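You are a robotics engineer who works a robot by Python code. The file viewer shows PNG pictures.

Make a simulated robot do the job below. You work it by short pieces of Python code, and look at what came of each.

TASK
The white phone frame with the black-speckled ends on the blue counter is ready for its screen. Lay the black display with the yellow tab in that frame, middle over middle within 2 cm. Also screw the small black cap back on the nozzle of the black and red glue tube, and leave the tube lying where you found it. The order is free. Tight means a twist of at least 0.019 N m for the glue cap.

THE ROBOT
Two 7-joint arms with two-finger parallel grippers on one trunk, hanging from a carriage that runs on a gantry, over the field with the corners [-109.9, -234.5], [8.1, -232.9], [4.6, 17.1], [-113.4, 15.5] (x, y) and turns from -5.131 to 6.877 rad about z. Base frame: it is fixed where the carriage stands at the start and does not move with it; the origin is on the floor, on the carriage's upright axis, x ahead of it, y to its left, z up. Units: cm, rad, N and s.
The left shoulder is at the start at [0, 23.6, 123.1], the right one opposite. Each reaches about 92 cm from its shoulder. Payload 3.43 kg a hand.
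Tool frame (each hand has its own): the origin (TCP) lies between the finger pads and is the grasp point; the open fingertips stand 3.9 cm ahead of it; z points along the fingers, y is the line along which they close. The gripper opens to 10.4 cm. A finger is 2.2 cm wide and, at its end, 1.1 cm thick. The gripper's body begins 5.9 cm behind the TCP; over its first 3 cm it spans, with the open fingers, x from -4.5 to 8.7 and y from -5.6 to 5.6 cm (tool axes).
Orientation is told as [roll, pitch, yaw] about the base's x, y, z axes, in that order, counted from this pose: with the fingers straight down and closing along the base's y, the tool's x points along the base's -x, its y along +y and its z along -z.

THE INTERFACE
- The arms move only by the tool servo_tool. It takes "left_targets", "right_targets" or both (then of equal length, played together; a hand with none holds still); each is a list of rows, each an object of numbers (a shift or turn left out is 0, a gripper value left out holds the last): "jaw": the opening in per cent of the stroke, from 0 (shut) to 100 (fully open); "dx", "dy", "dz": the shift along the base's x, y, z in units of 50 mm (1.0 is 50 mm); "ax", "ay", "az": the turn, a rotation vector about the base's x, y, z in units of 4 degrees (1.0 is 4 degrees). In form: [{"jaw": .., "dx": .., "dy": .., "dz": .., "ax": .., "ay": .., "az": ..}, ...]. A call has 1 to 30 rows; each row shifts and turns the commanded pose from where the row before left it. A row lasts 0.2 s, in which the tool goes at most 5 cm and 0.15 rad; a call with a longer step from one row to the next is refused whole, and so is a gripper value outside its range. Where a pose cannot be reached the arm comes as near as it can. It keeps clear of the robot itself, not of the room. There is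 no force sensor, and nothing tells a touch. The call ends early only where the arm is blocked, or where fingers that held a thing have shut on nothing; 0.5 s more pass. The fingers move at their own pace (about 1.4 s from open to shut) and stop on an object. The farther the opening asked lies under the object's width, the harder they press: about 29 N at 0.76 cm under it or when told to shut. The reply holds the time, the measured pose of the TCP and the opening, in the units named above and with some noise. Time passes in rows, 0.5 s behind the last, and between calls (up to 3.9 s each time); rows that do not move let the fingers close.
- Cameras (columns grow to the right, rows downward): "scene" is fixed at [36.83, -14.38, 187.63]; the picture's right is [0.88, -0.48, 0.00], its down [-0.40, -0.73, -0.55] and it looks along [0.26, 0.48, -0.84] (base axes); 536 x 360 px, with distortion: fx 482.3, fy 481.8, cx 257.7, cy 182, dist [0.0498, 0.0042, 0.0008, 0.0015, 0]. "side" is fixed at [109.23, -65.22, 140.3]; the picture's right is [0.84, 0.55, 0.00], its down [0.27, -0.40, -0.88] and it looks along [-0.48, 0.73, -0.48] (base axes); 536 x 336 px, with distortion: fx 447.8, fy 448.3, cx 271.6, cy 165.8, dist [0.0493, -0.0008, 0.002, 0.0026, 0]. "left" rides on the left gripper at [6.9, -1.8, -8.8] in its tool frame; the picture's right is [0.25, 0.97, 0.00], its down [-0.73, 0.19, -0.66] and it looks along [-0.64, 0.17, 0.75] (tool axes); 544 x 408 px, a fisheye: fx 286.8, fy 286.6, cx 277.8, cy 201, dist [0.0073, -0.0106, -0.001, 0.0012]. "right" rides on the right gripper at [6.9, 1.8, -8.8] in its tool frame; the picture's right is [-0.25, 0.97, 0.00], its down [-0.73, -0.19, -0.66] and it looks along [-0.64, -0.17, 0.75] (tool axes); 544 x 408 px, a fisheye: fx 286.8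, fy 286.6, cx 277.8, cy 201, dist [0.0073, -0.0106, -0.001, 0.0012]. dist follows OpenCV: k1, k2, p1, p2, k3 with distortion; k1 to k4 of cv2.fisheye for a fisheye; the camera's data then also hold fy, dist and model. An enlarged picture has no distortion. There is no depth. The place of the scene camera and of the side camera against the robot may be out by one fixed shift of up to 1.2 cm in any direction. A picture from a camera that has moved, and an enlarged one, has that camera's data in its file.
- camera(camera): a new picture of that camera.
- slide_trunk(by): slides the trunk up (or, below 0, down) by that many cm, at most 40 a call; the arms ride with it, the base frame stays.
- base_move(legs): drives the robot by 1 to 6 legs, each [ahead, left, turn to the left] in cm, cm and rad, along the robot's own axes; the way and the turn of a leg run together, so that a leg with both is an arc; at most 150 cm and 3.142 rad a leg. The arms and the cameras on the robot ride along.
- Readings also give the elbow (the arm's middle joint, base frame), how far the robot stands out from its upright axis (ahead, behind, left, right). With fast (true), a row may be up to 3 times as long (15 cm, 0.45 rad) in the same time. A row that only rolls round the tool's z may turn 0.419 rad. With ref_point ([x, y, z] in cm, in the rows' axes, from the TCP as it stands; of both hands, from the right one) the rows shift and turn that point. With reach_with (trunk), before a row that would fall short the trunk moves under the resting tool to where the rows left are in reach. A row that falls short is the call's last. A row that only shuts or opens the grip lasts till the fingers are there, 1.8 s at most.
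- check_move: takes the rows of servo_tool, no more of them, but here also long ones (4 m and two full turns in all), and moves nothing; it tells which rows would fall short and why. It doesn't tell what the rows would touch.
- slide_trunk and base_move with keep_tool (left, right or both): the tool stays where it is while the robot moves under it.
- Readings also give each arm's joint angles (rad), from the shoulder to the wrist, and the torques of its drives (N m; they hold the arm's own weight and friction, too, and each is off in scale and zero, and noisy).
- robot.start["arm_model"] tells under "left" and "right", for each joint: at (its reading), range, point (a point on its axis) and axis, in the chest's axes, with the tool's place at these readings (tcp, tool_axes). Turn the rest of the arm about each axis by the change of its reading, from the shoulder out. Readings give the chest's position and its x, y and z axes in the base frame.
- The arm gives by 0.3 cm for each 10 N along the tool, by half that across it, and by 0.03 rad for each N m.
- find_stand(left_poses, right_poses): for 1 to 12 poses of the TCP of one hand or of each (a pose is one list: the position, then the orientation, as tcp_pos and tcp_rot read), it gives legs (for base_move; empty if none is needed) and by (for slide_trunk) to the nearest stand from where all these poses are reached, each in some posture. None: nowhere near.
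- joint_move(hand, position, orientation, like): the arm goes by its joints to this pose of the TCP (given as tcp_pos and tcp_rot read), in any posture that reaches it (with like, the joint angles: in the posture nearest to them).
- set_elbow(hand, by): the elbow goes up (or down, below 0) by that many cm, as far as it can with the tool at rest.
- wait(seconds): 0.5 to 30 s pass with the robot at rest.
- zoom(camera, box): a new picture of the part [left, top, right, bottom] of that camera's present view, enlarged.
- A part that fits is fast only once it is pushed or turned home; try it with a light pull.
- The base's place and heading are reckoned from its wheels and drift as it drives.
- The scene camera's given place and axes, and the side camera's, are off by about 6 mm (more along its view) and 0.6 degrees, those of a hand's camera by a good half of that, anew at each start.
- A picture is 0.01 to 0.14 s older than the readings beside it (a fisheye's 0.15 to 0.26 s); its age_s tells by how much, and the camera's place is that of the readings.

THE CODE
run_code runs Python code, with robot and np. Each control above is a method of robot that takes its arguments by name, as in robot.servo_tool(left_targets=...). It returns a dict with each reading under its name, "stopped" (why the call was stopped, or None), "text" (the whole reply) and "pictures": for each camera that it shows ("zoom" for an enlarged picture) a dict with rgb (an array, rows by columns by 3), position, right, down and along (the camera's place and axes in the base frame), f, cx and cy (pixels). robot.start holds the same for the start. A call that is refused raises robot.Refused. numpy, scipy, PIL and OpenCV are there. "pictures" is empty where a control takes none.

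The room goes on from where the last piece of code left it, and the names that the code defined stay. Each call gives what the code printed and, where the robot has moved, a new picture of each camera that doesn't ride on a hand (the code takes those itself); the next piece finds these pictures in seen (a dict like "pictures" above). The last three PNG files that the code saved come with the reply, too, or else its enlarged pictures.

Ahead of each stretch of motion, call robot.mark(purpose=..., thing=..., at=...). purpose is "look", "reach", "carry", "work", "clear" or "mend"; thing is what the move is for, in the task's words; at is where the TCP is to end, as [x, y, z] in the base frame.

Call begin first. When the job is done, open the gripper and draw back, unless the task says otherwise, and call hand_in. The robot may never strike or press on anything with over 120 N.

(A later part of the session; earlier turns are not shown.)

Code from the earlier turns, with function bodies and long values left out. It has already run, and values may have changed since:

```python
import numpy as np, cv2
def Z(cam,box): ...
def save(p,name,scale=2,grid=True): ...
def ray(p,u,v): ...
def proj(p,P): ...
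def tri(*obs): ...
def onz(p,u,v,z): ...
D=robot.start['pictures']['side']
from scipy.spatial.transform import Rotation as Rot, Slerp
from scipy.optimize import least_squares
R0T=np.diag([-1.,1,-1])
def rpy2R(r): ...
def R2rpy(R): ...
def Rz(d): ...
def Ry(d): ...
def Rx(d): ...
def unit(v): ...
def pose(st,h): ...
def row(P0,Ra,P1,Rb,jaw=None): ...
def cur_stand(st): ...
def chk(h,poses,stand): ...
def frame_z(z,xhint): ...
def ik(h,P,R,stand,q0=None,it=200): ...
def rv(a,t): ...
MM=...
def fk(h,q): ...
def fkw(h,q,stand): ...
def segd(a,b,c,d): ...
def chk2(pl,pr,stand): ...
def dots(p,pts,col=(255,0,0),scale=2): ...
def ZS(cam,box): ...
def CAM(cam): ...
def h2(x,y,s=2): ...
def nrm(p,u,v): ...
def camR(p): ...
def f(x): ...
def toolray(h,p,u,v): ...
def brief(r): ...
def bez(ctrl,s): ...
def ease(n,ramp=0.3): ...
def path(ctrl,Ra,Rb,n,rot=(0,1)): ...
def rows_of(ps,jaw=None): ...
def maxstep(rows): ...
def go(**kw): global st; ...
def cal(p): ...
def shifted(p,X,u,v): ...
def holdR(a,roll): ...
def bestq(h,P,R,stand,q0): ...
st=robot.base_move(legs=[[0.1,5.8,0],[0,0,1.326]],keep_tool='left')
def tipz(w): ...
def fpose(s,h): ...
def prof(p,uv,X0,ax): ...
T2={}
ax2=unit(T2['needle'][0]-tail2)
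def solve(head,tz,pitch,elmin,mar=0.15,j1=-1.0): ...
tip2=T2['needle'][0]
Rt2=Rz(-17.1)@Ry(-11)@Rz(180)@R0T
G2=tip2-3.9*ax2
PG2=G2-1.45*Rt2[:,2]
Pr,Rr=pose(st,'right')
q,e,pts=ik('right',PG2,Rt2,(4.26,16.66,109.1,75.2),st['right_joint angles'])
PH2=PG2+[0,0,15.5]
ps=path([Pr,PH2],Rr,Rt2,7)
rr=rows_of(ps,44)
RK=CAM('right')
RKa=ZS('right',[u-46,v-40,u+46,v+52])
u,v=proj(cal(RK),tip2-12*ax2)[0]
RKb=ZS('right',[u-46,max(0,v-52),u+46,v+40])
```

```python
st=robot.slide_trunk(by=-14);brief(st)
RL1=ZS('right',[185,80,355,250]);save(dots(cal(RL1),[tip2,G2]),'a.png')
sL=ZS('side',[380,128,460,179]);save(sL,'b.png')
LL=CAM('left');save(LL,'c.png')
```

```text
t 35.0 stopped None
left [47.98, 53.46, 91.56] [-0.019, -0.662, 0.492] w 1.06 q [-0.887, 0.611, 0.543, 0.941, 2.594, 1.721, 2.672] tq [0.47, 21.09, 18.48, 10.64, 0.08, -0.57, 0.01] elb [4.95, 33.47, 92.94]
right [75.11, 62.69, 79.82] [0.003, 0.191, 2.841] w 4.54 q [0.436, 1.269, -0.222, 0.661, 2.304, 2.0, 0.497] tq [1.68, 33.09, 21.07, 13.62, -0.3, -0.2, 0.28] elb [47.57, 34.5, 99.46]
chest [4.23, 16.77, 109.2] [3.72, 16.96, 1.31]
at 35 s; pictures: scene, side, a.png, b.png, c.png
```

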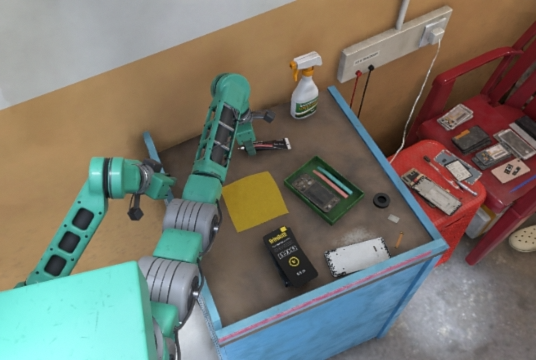

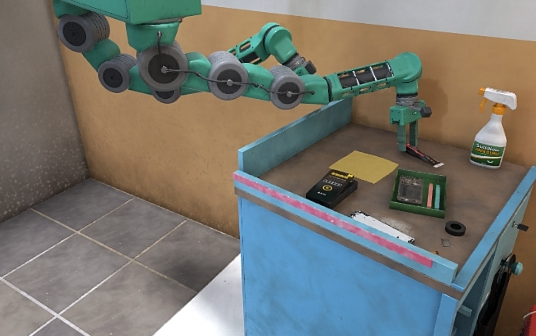

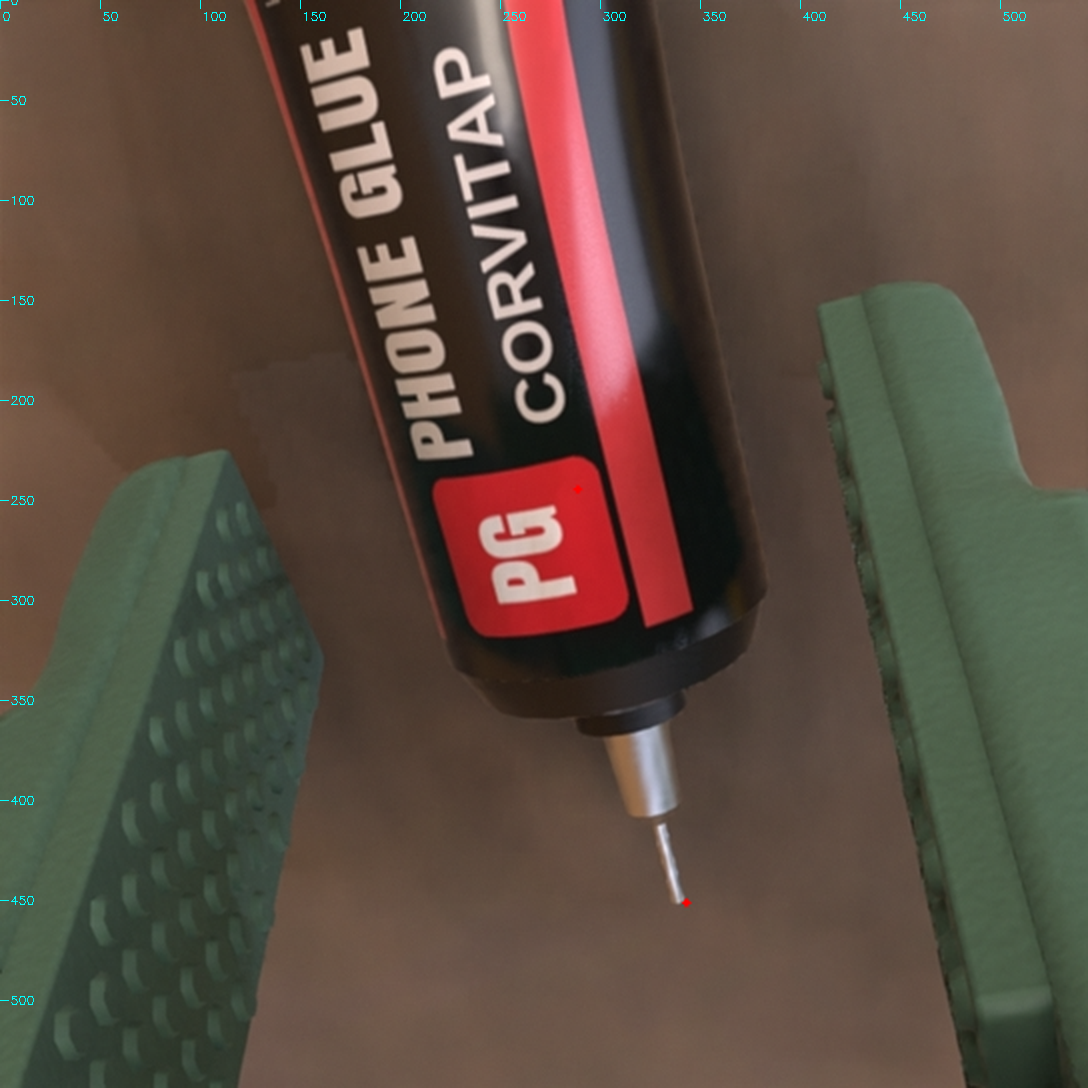

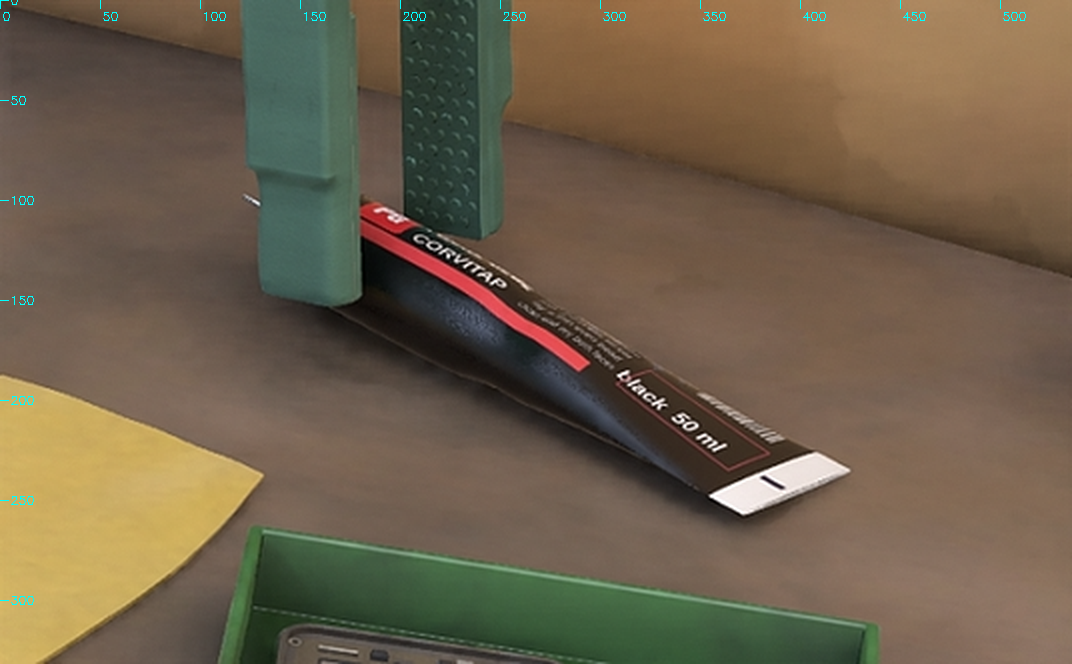

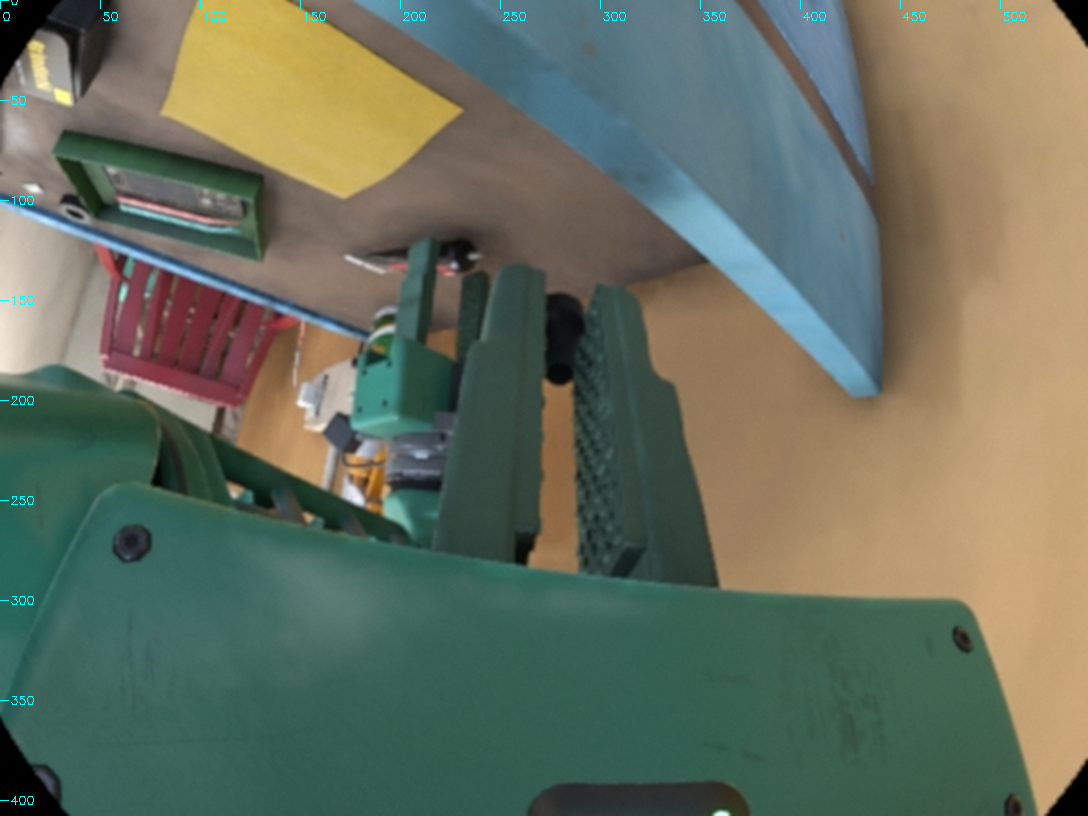

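```python
P,R=pose(st,'right')
sLc=shifted(sL,P+R@np.array([1.055,-2.31,tipz(4.54)-0.03]),*h2(479,239))
nd=tri((sLc,*h2(243,195)),(cal(RL1),*h2(680,903)));print(nd,R.T@(nd[0]-P))
nb=onz(cal(RL1),*h2(637,728),nd[0][2]-0.19);print(R.T@(nb-P))
for uv in [(455,670),(768,590),(330,250),(700,240)]:
    print(prof(cal(RL1),uv,nd[0],ax2))
print('table',nd[0][2]-1.78,'lowest corner now',(P+R@np.array([-1.055,0,tipz(4.54)]))[2],'at 3.6',(P+R@np.array([-1.055,0,tipz(3.6)]))[2],'at 2.9',(P+R@np.array([-1.055,0,tipz(2.9)]))[2])
print([R.T@(nd[0]-s*ax2-P) for s in (2.8,3.8,4.8)])
```

```text
shift px 3.3631732444335967 -9.465534859283423
(array([71.81, 63.53, 77.27]), [0.05, 0.05]) [-3.823  0.169  1.859]
[-2.108  0.18   2.384]
(np.float64(2.75), np.float64(1.32))
(np.float64(2.73), np.float64(-1.36))
(np.float64(6.18), np.float64(1.29))
(np.float64(5.54), np.float64(-1.43))
table 75.49 lowest corner now 76.81476399149435 at 3.6 76.97904051884751 at 2.9 77.10137410304668
[array([-1.143,  0.161,  2.669]), array([-0.186,  0.157,  2.958]), array([0.772, 0.154, 3.247])]
at 35 s; pictures: none, as the robot has not moved
```

```python
go(right_targets=[dict(dx=-0.03/5,dy=-0.09/5,dz=-0.5/5,jaw=34),dict(dx=-0.02/5,dy=-0.07/5,dz=-0.5/5),dict(dz=-0.3/5),dict(dz=-0.15/5),dict(dz=-0.08/5,jaw=23),dict(dz=-0.07/5),dict(dz=0),dict(dz=0),dict(dz=0)])
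st_grasp2={k:v for k,v in st.items() if k!='pictures'}
RM=ZS('right',[185,80,355,250]);save(RM,'a.png')
RMf=CAM('right')
sM=ZS('side',[380,128,460,179]);save(sM,'b.png')
LM=ZS('left',[165,85,255,175]);save(LM,'c.png')
```

```text
t 37.6 stopped None
left [47.98, 53.44, 91.51] [-0.021, -0.663, 0.493] w 1.06 q [-0.887, 0.611, 0.543, 0.941, 2.594, 1.719, 2.672] tq [0.45, 22.34, 17.8, 11.28, 0.08, -0.55, 0.0] elb [4.95, 33.47, 92.94]
right [75.16, 62.46, 78.37] [0.001, 0.193, 2.842] w 2.99 q [0.438, 1.257, -0.229, 0.649, 2.325, 1.957, 0.524] tq [1.19, 31.05, 18.99, 12.17, -0.22, -0.23, 0.16] elb [47.05, 34.53, 98.88]
chest [4.23, 16.75, 109.2] [3.71, 16.95, 1.31]
at 38 s; pictures: scene, side, a.png, b.png, c.png
```

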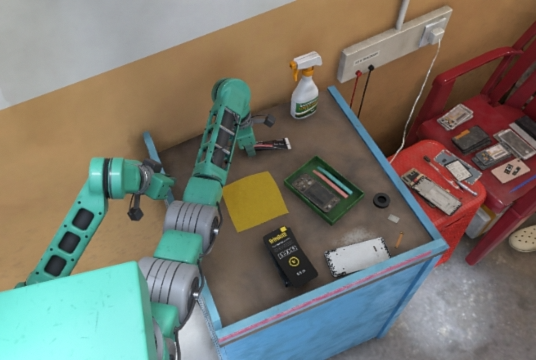

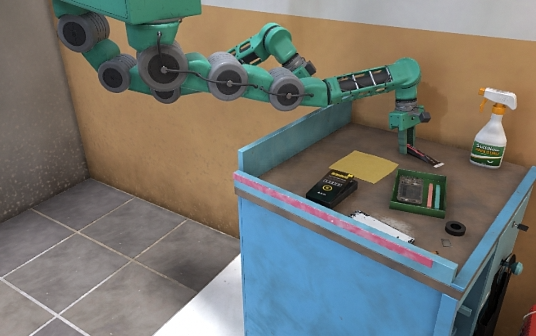

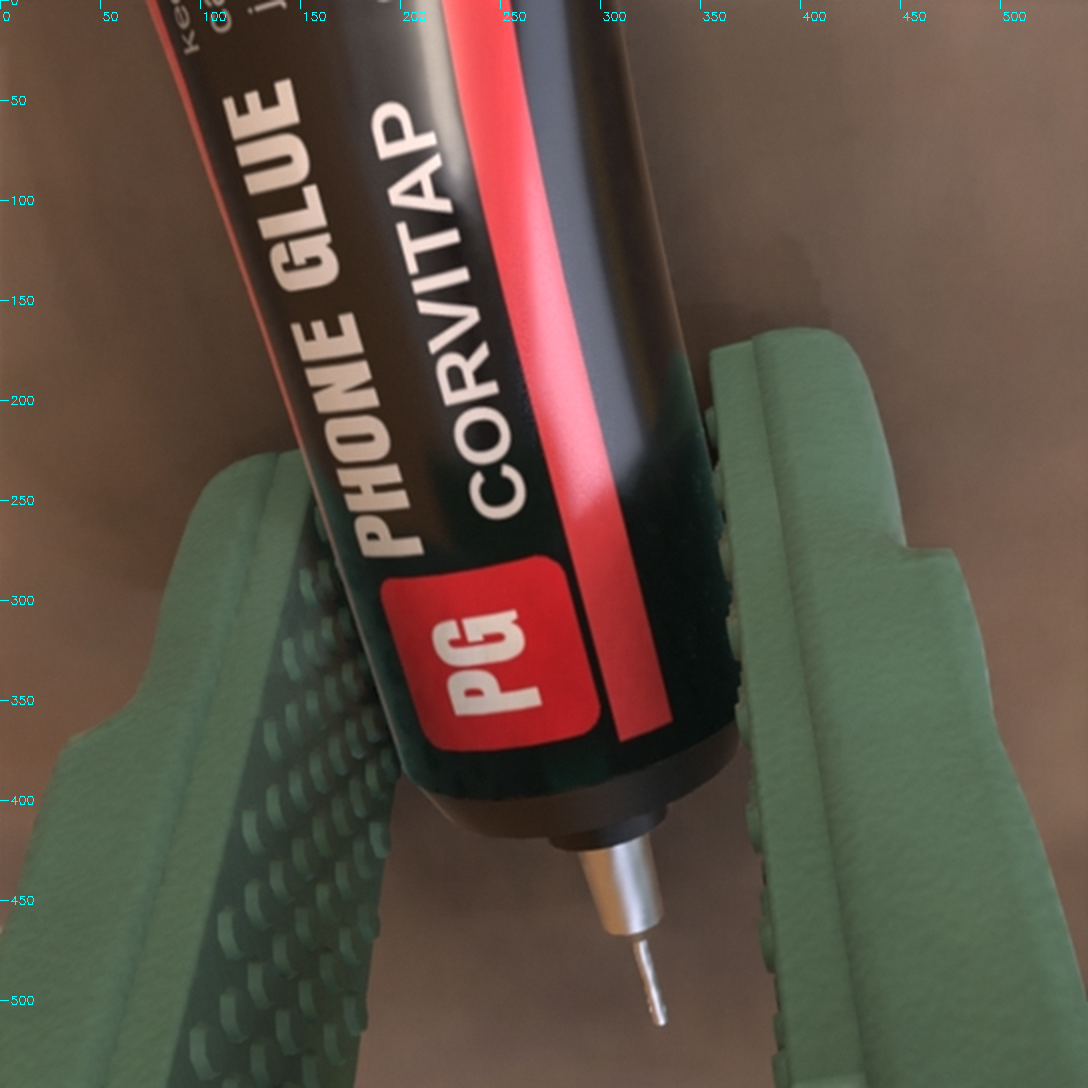

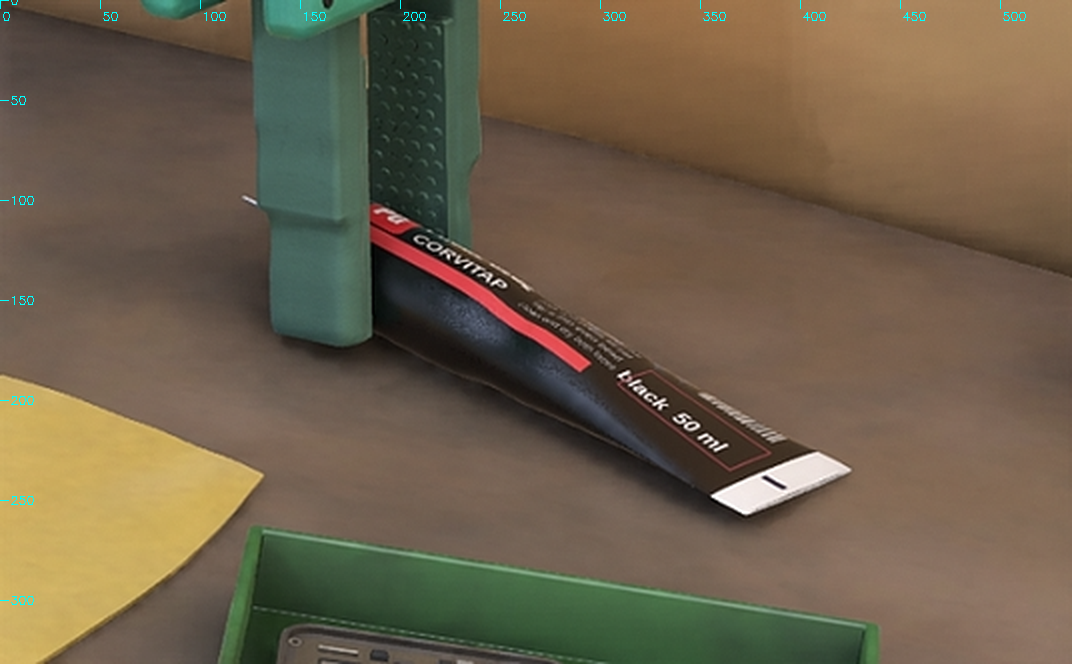

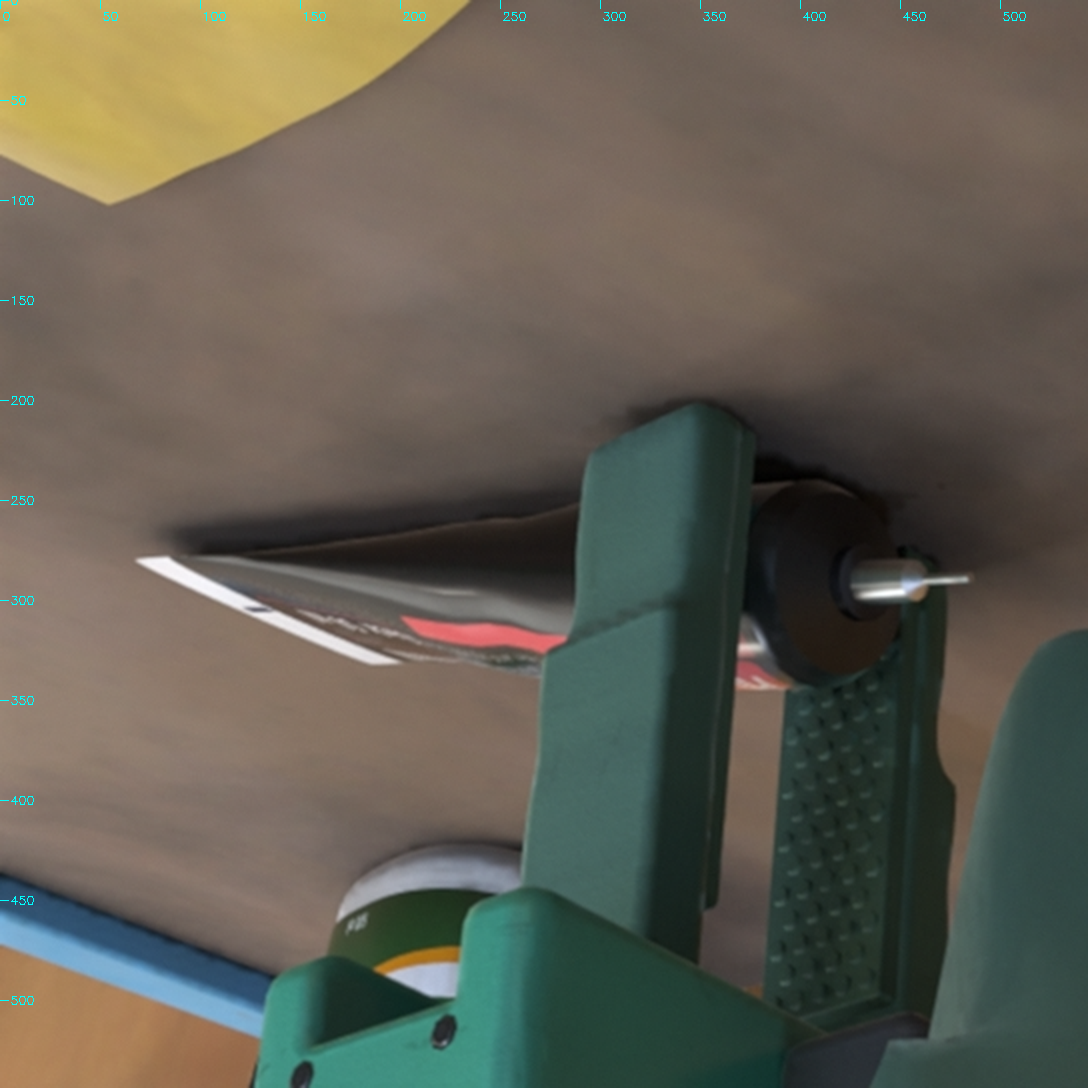

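```python
robot.mark(purpose='carry',thing='black and red glue tube',at=[54,58,95])
go(right_targets=[dict(dz=d/5) for d in (0.3,0.6,0.7,0.6,0.3)])
RN=ZS('right',[185,80,355,250]);save(RN,'a.png')
sN=ZS('side',[380,118,460,169]);save(sN,'b.png')
LN=ZS('left',[165,95,255,185]);save(LN,'c.png')
```

```text
t 39.1 stopped None
left [47.97, 53.43, 91.51] [-0.021, -0.663, 0.493] w 1.06 q [-0.887, 0.611, 0.543, 0.941, 2.594, 1.719, 2.672] tq [0.11, 22.33, 18.07, 10.79, 0.09, -0.51, -0.06] elb [4.95, 33.47, 92.94]
right [75.07, 62.31, 80.56] [0.002, 0.188, 2.841] w 2.99 q [0.436, 1.243, -0.201, 0.698, 2.278, 2.049, 0.464] tq [0.35, 33.37, 21.55, 13.7, -0.46, -0.12, 0.21] elb [47.05, 34.53, 98.88]
chest [4.22, 16.75, 109.2] [3.72, 16.95, 1.31]
at 39 s; pictures: scene, side, a.png, b.png, c.png
```

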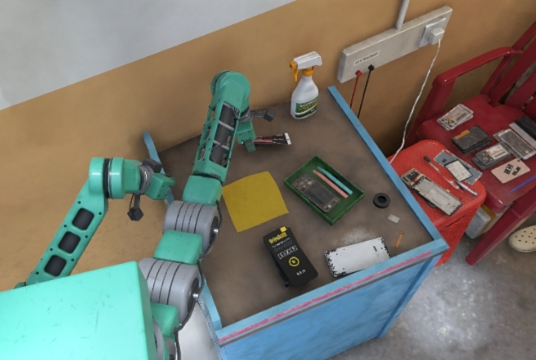

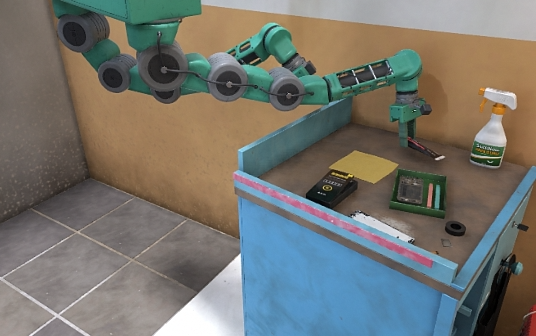

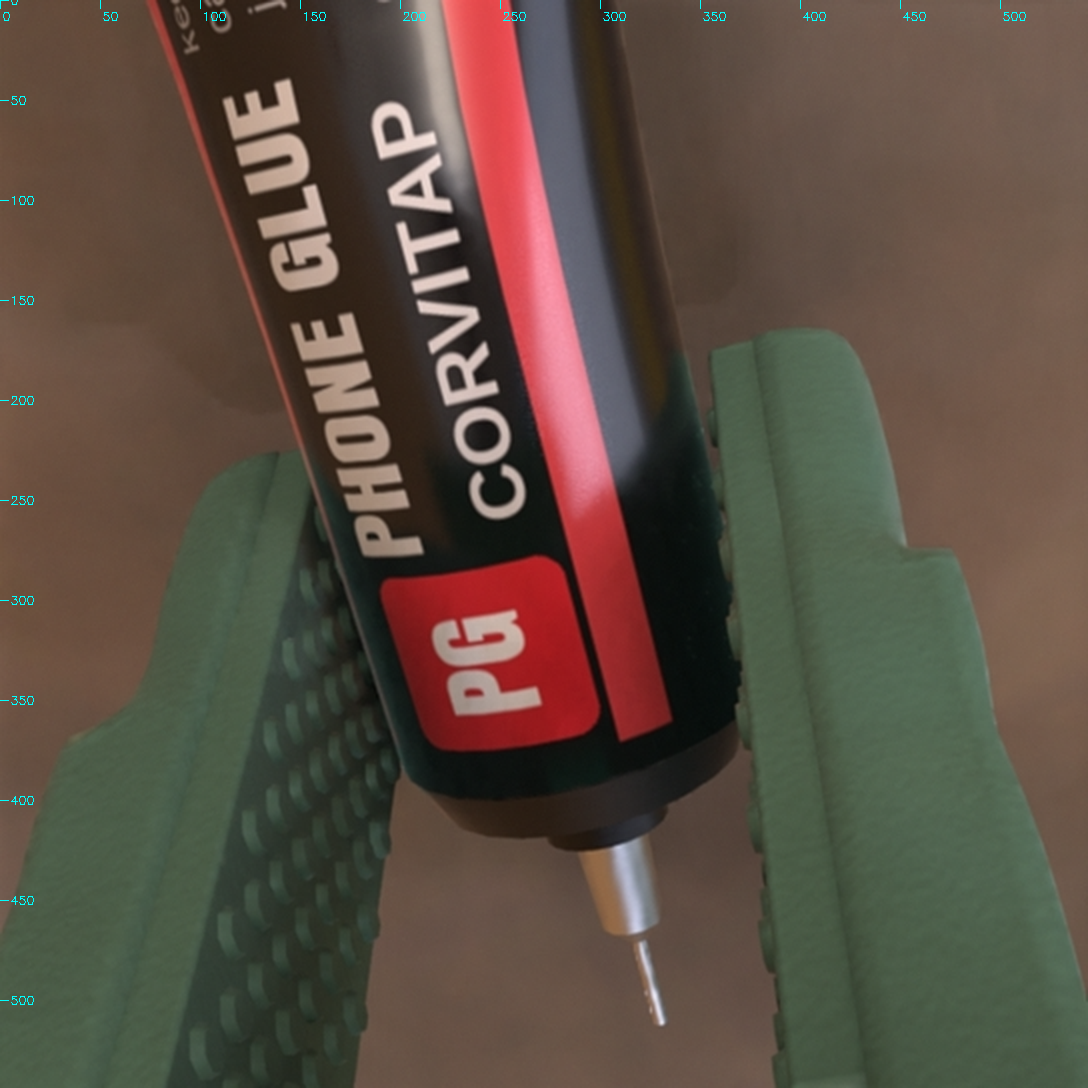

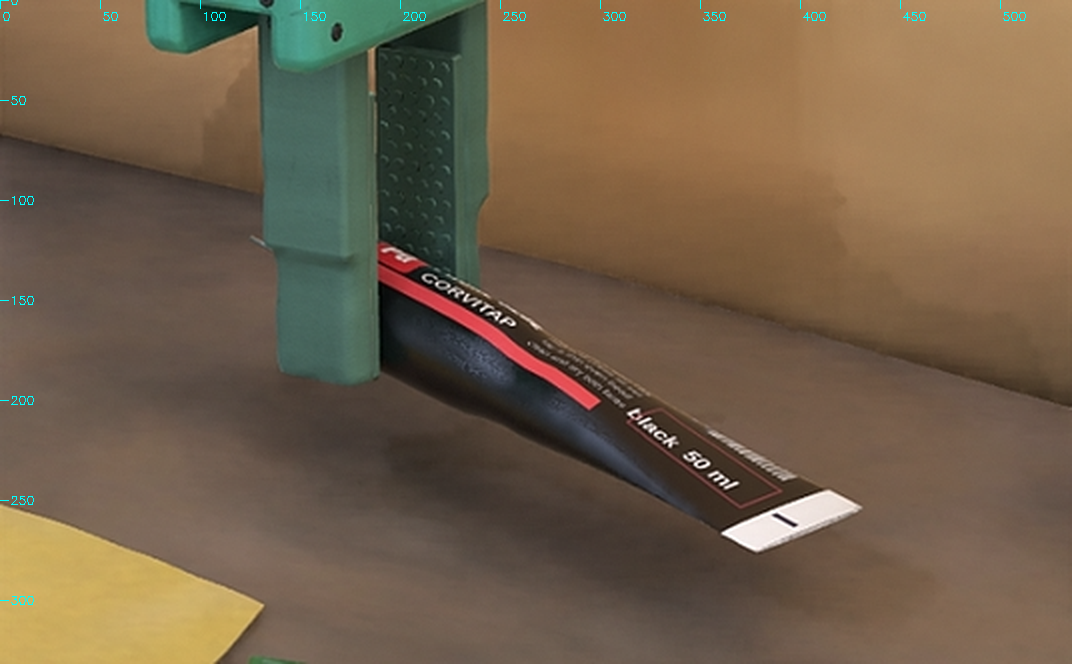

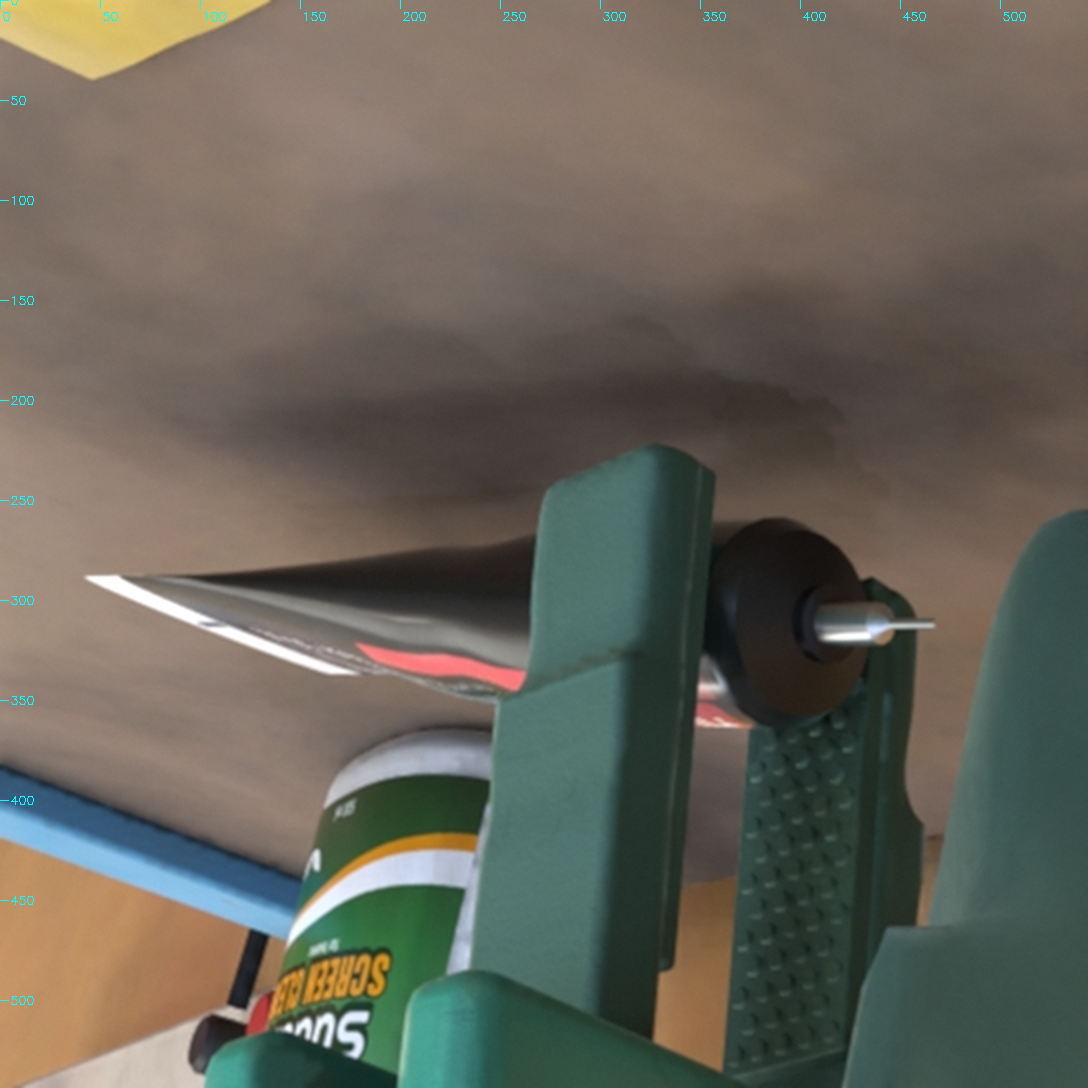

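```python
pitch=11
Pg,Rg=pose(st_grasp2,'right');aT=Rg.T@ax2;print(aT)
c,d=toolray('right',RN,*h2(661,1024));tipT=c+d*(0.38-c[2])/d[2];print(tipT)
def bestq(h,P,R,stand,q0):
    lo,hi=MM[h]['rng'].T
    def f(q):
        p,r,_=fkw(h,q,stand);m=np.minimum(q-lo,hi-q)[:6]+[0,0,0,.1,0,0]
        return np.r_[p-P,50*Rot.from_matrix(r@R.T).as_rotvec(),0.3*np.maximum(0,0.4-m)**2]
    s=least_squares(f,q0,max_nfev=80);q=s.x;return q,(np.minimum(q-lo,hi-q)[:6]+[0,0,0,.1,0,0]).min(),np.linalg.norm(s.fun[:6])
res=[]
standB=(4.24,16.7,123.1,75.22)
for N in ([52,58,96],[54,59,94],[52,60,96]):
  for el in (42,48):
    for az in (25,33):
        a=Rz(az)@np.array([-np.cos(np.radians(el)),0,np.sin(np.radians(el))])
        RL_=frame_z(-a,[-0.8,-0.3,0])
        ql,ml,e1=bestq('left',np.array(N)+2.5*a,RL_,standB,np.array([-.8,.8,.2,1.0,2.6,1.6,2.8]))
        for roll in (-20,-27):
            Rh=holdR(a,roll);Ph=np.array(N)+2.07*a-Rh@tipT
            qr,mr,e2=bestq('right',Ph,Rh,standB,np.array([.5,.2,1.3,.3,2.6,2.6,0]))
            res.append((round(float(min(ml,mr)),2),N,el,az,roll,round(float(ml),2),round(float(mr),2),round(float(e1+e2),2),ql.round(2).tolist(),qr.round(2).tolist()))
for r_ in sorted(res,key=lambda r:-r[0])[:8]:print(r_)
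```

```text
[-0.957  0.002 -0.291]
[-3.615 -0.026  0.38 ]
(0.21, [52, 58, 96], 42, 33, -20, 0.21, 0.22, 0.0, [-0.88, 0.8, -0.1, 1.25, 2.65, 1.31, 2.61], [0.42, 0.37, 1.2, 0.17, 2.53, 2.65, -0.46])
(0.21, [52, 58, 96], 42, 33, -27, 0.21, 0.21, 0.0, [-0.88, 0.8, -0.1, 1.25, 2.65, 1.31, 2.61], [0.46, 0.27, 1.16, 0.38, 2.65, 2.63, -0.37])
(0.19, [52, 58, 96], 48, 33, -27, 0.23, 0.19, 0.0, [-0.88, 0.88, -0.1, 1.15, 2.63, 1.43, 2.58], [0.47, 0.37, 1.14, 0.2, 2.65, 2.67, -0.4])
(0.19, [54, 59, 94], 48, 33, -20, 0.19, 0.19, 0.0, [-0.88, 0.96, -0.11, 0.97, 2.67, 1.29, 2.64], [0.44, 0.62, 0.88, 0.15, 2.54, 2.67, -0.5])
(0.19, [54, 59, 94], 48, 33, -27, 0.19, 0.2, 0.0, [-0.88, 0.96, -0.11, 0.97, 2.67, 1.29, 2.64], [0.48, 0.5, 0.9, 0.3, 2.66, 2.64, -0.4])
(0.19, [52, 60, 96], 48, 33, -27, 0.2, 0.19, 0.0, [-0.85, 0.91, -0.1, 1.1, 2.66, 1.4, 2.57], [0.44, 0.47, 0.99, 0.26, 2.67, 2.65, -0.36])
(0.18, [52, 60, 96], 42, 33, -20, 0.18, 0.24, 0.0, [-0.85, 0.83, -0.11, 1.2, 2.69, 1.28, 2.59], [0.4, 0.47, 1.07, 0.21, 2.56, 2.62, -0.42])
(0.18, [52, 60, 96], 42, 33, -27, 0.18, 0.21, 0.0, [-0.85, 0.83, -0.11, 1.2, 2.69, 1.28, 2.59], [0.44, 0.37, 0.99, 0.46, 2.65, 2.63, -0.35])
at 39 s; pictures: none, as the robot has not moved
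```

```python
N0=np.array([53.5,59,94.5]);el,az=46,33
aS=Rz(az)@np.array([-np.cos(np.radians(el)),0,np.sin(np.radians(el))])
Rh=holdR(aS,-23);Ph=N0+2.07*aS-Rh@tipT
RL=frame_z(-aS,[-0.8,-0.3,0])@Rz(-11)
PL1=N0+(2.5+2.07+1.3)*aS
def plan():
    Pr,Rr=pose(st,'right');Pl,Rl=pose(st,'left');off=np.array([0,0,st['chest position'][2]-123.15])
    psR=path([Pr,Ph+off+[8,0,-2],Ph+off],Rr,Rh,14)
    psL=[(Pl,Rl)]*7+path([Pl,PL1+off+2.5*aS,PL1+off],Rl,RL,9)
    psR=psR+[psR[-1]]*2
    return rows_of(psL),rows_of(psR),psL,psR
rl,rr,psL,psR=plan()
ext=[row(PL1,RL,N0+2.3*aS,RL)]+[row([0,0,0],RL,[0,0,0],RL@Rz(64))]*5
t=robot.check_move(left_targets=rl+ext,right_targets=rr+[dict(dx=0)]*6)['text'];print(maxstep(rr),t)
print([round(float(np.linalg.norm(a[0]+2.5*a[1][:,2]-b[0]-b[1]@tipT)),1) for a,b in zip(psL,psR)])
if t.startswith('every'):
    robot.mark(purpose='carry',thing='black and red glue tube',at=Ph.round(1).tolist())
    st=robot.slide_trunk(by=14);brief(st)
    rl,rr,psL,psR=plan()
    if st['stopped'] is None and st['right_grip_width']>2.9:
        go(left_targets=rl,right_targets=rr)
    RO=ZS('right',[195,165,365,335]);save(RO,'a.png')
    LO=ZS('left',[212,50,362,200]);save(LO,'b.png')
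    u,v=proj(D,N0)[0];sO=ZS('side',[u-45,v-32,u+45,v+25]);save(sO,'c.png')
    print(st['text'][-420:])
```

```text
(np.float64(1.8317276994415166), np.float64(0.09336288238412212)) every row is in reach
[26.2, 25.9, 24.9, 23.5, 21.8, 20.1, 18.4, 16.8, 15.0, 12.7, 10.3, 7.8, 5.6, 3.8, 2.5, 1.6, 1.3]
t 41.4 stopped None
left [47.98, 53.47, 105.4] [-0.021, -0.663, 0.493] w 1.06 q [-0.887, 0.613, 0.531, 0.953, 2.594, 1.721, 2.67] tq [0.24, 22.71, 18.68, 10.34, -0.12, -0.49, -0.09] elb [4.91, 33.23, 106.49]
right [75.06, 62.48, 94.64] [0.002, 0.19, 2.841] w 2.99 q [0.438, 1.229, -0.173, 0.684, 2.279, 2.046, 0.464] tq [1.32, 33.49, 22.04, 13.27, -0.47, -0.03, 0.19] elb [46.93, 34.67, 112.81]
chest [4.2, 16.89, 123.24] [3.71, 16.95, 1.31]
t 45.1 stopped None
left [50.06, 56.68, 98.78] [0.108, -0.765, 0.427] w 1.06 q [-0.883, 0.623, 0.394, 0.908, 2.637, 1.374, 2.796] tq [0.28, 21.77, 18.31, 11.83, -0.09, -0.78, 0.0] elb [4.34, 33.28, 104.71]
right [55.41, 59.39, 94.48] [-0.325, -0.526, -2.693] w 2.99 q [0.454, 0.508, 0.764, 0.51, 2.407, 2.88, -0.607] tq [1.25, 27.87, 21.28, 13.05, 0.49, 0.49, 0.17] elb [43.17, 29.22, 107.94]
chest [4.21, 16.89, 123.25] [3.71, 16.95, 1.31]
0.49, 0.17]
right_elbow: [43.17, 29.22, 107.94]
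left joints allow a turn about the tool's z of: [5.76, -0.175]
right joints allow a turn about the tool's z of: [3.491, -2.618]
trunk travel left (down, up): [-24.4, 39.6]
robot x, y, heading: [3.71, 16.95, 1.31]
stands out: [61.0, 10.0, 33.6, 57.1]
chest position: [4.21, 16.89, 123.25]
chest axes: [[0.255, 0.9669, -0.0001], [-0.9669, 0.255, 0.0], [0.0001, 0.0001, 1.0]]
at 45 s; pictures: scene, side, a.png, b.png, c.png
```

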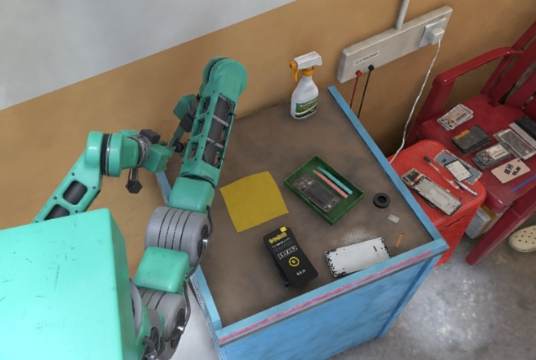

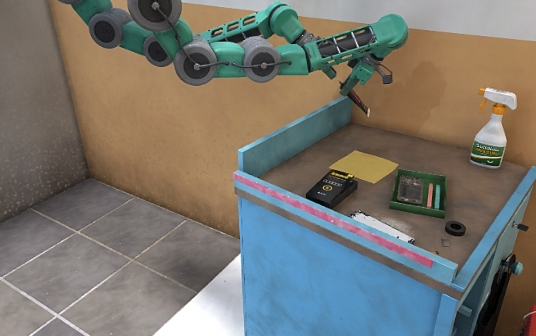

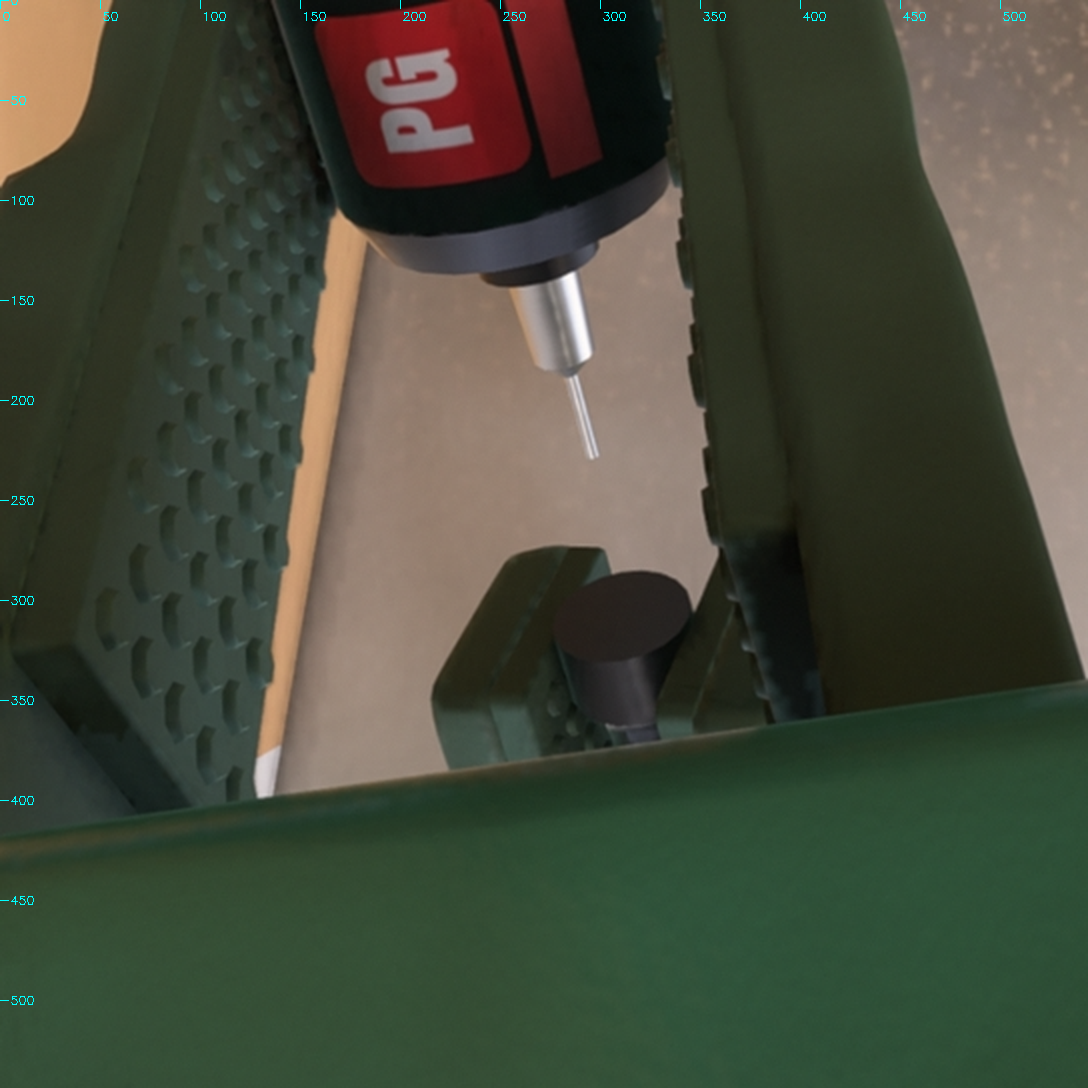

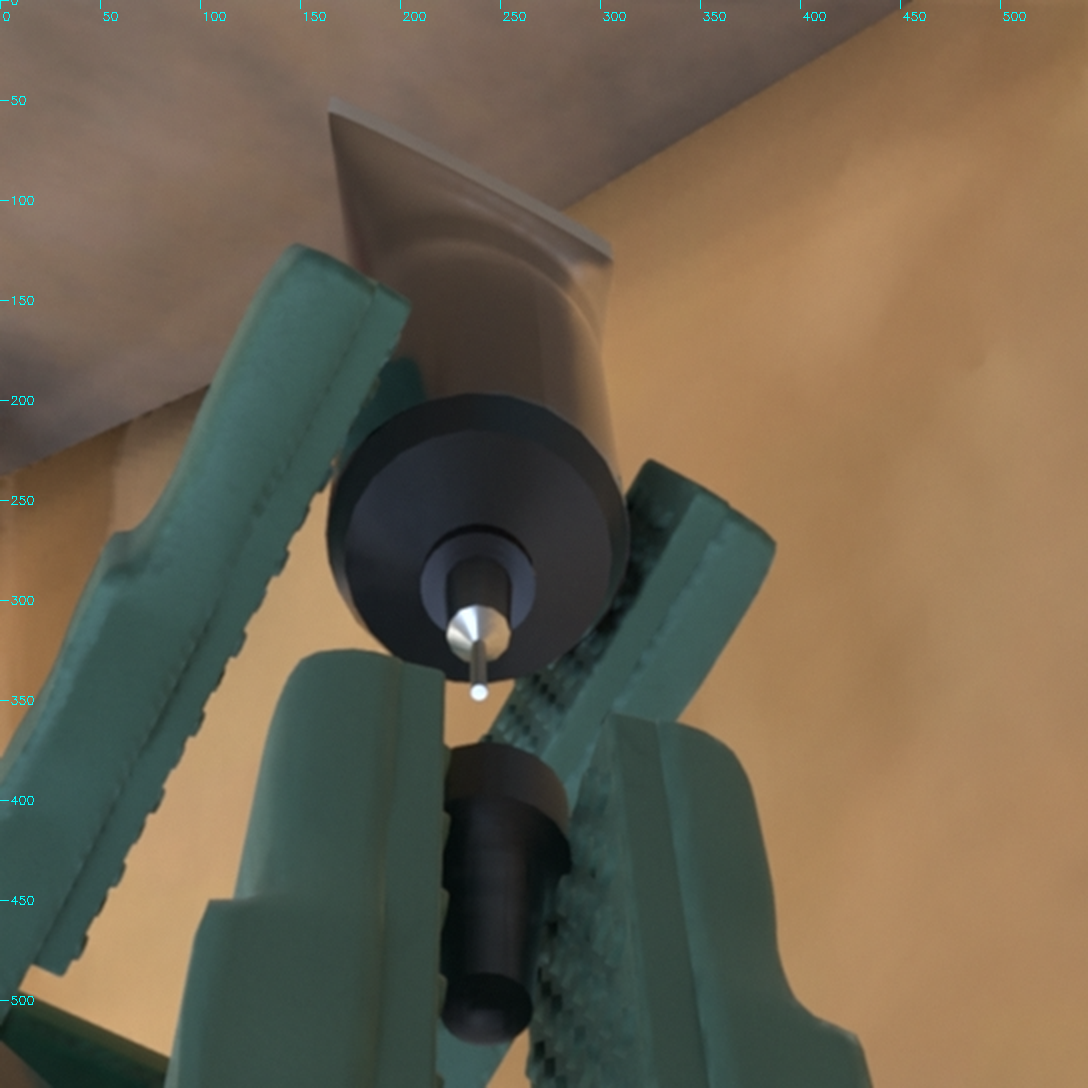

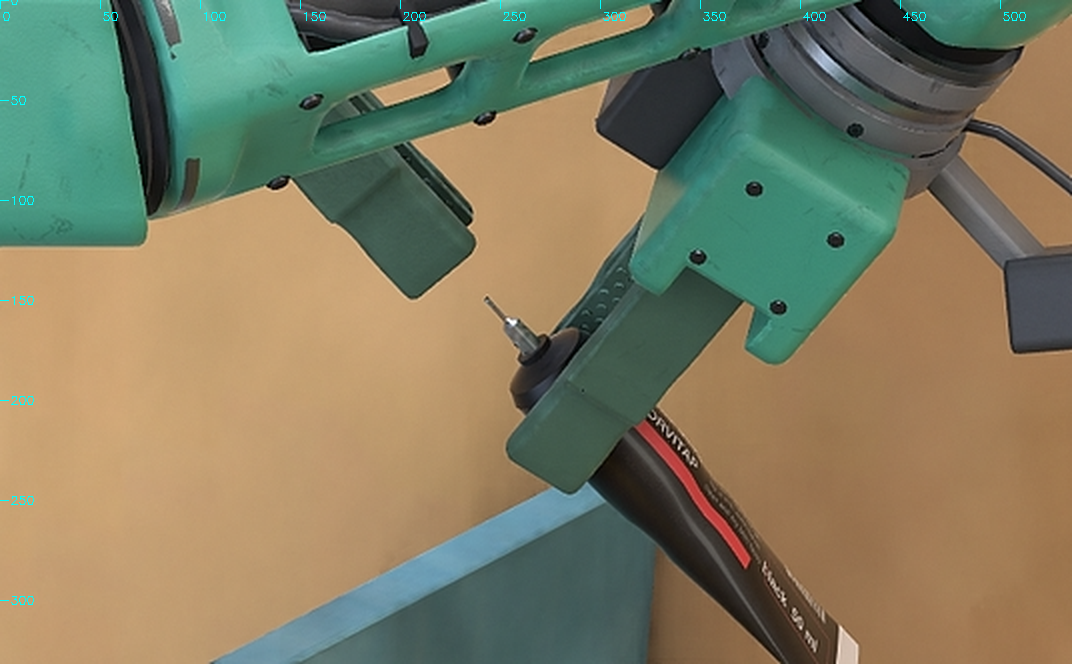

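```python
RO2=ZS('right',[231,183,323,275]);save(RO2,'a.png')
LO2=ZS('left',[232,105,324,197]);save(LO2,'b.png')
RO3=ZS('right',[160,0,330,170]);save(RO3,'c.png')
Pr,Rr=pose(st,'right');Pl,Rl=pose(st,'left')
print(Pr-Ph,Rot.from_matrix(Rr@Rh.T).as_rotvec(),Pl-PL1,Rot.from_matrix(Rl@RL.T).as_rotvec())
print('tube in left tool by readings',Rl.T@(Pr+Rr@tipT-Pl),Rl.T@Rr@aT)
```

```text
[ 0.069 -0.115 -0.003] [0.004 0.003 0.002] [-0.02  -0.099  0.057] [ 0.005 -0.     0.002]
tube in left tool by readings [-0.006 -0.094  3.885] [-0.002 -0.002 -1.   ]
at 45 s; pictures: a.png, b.png, c.png
```

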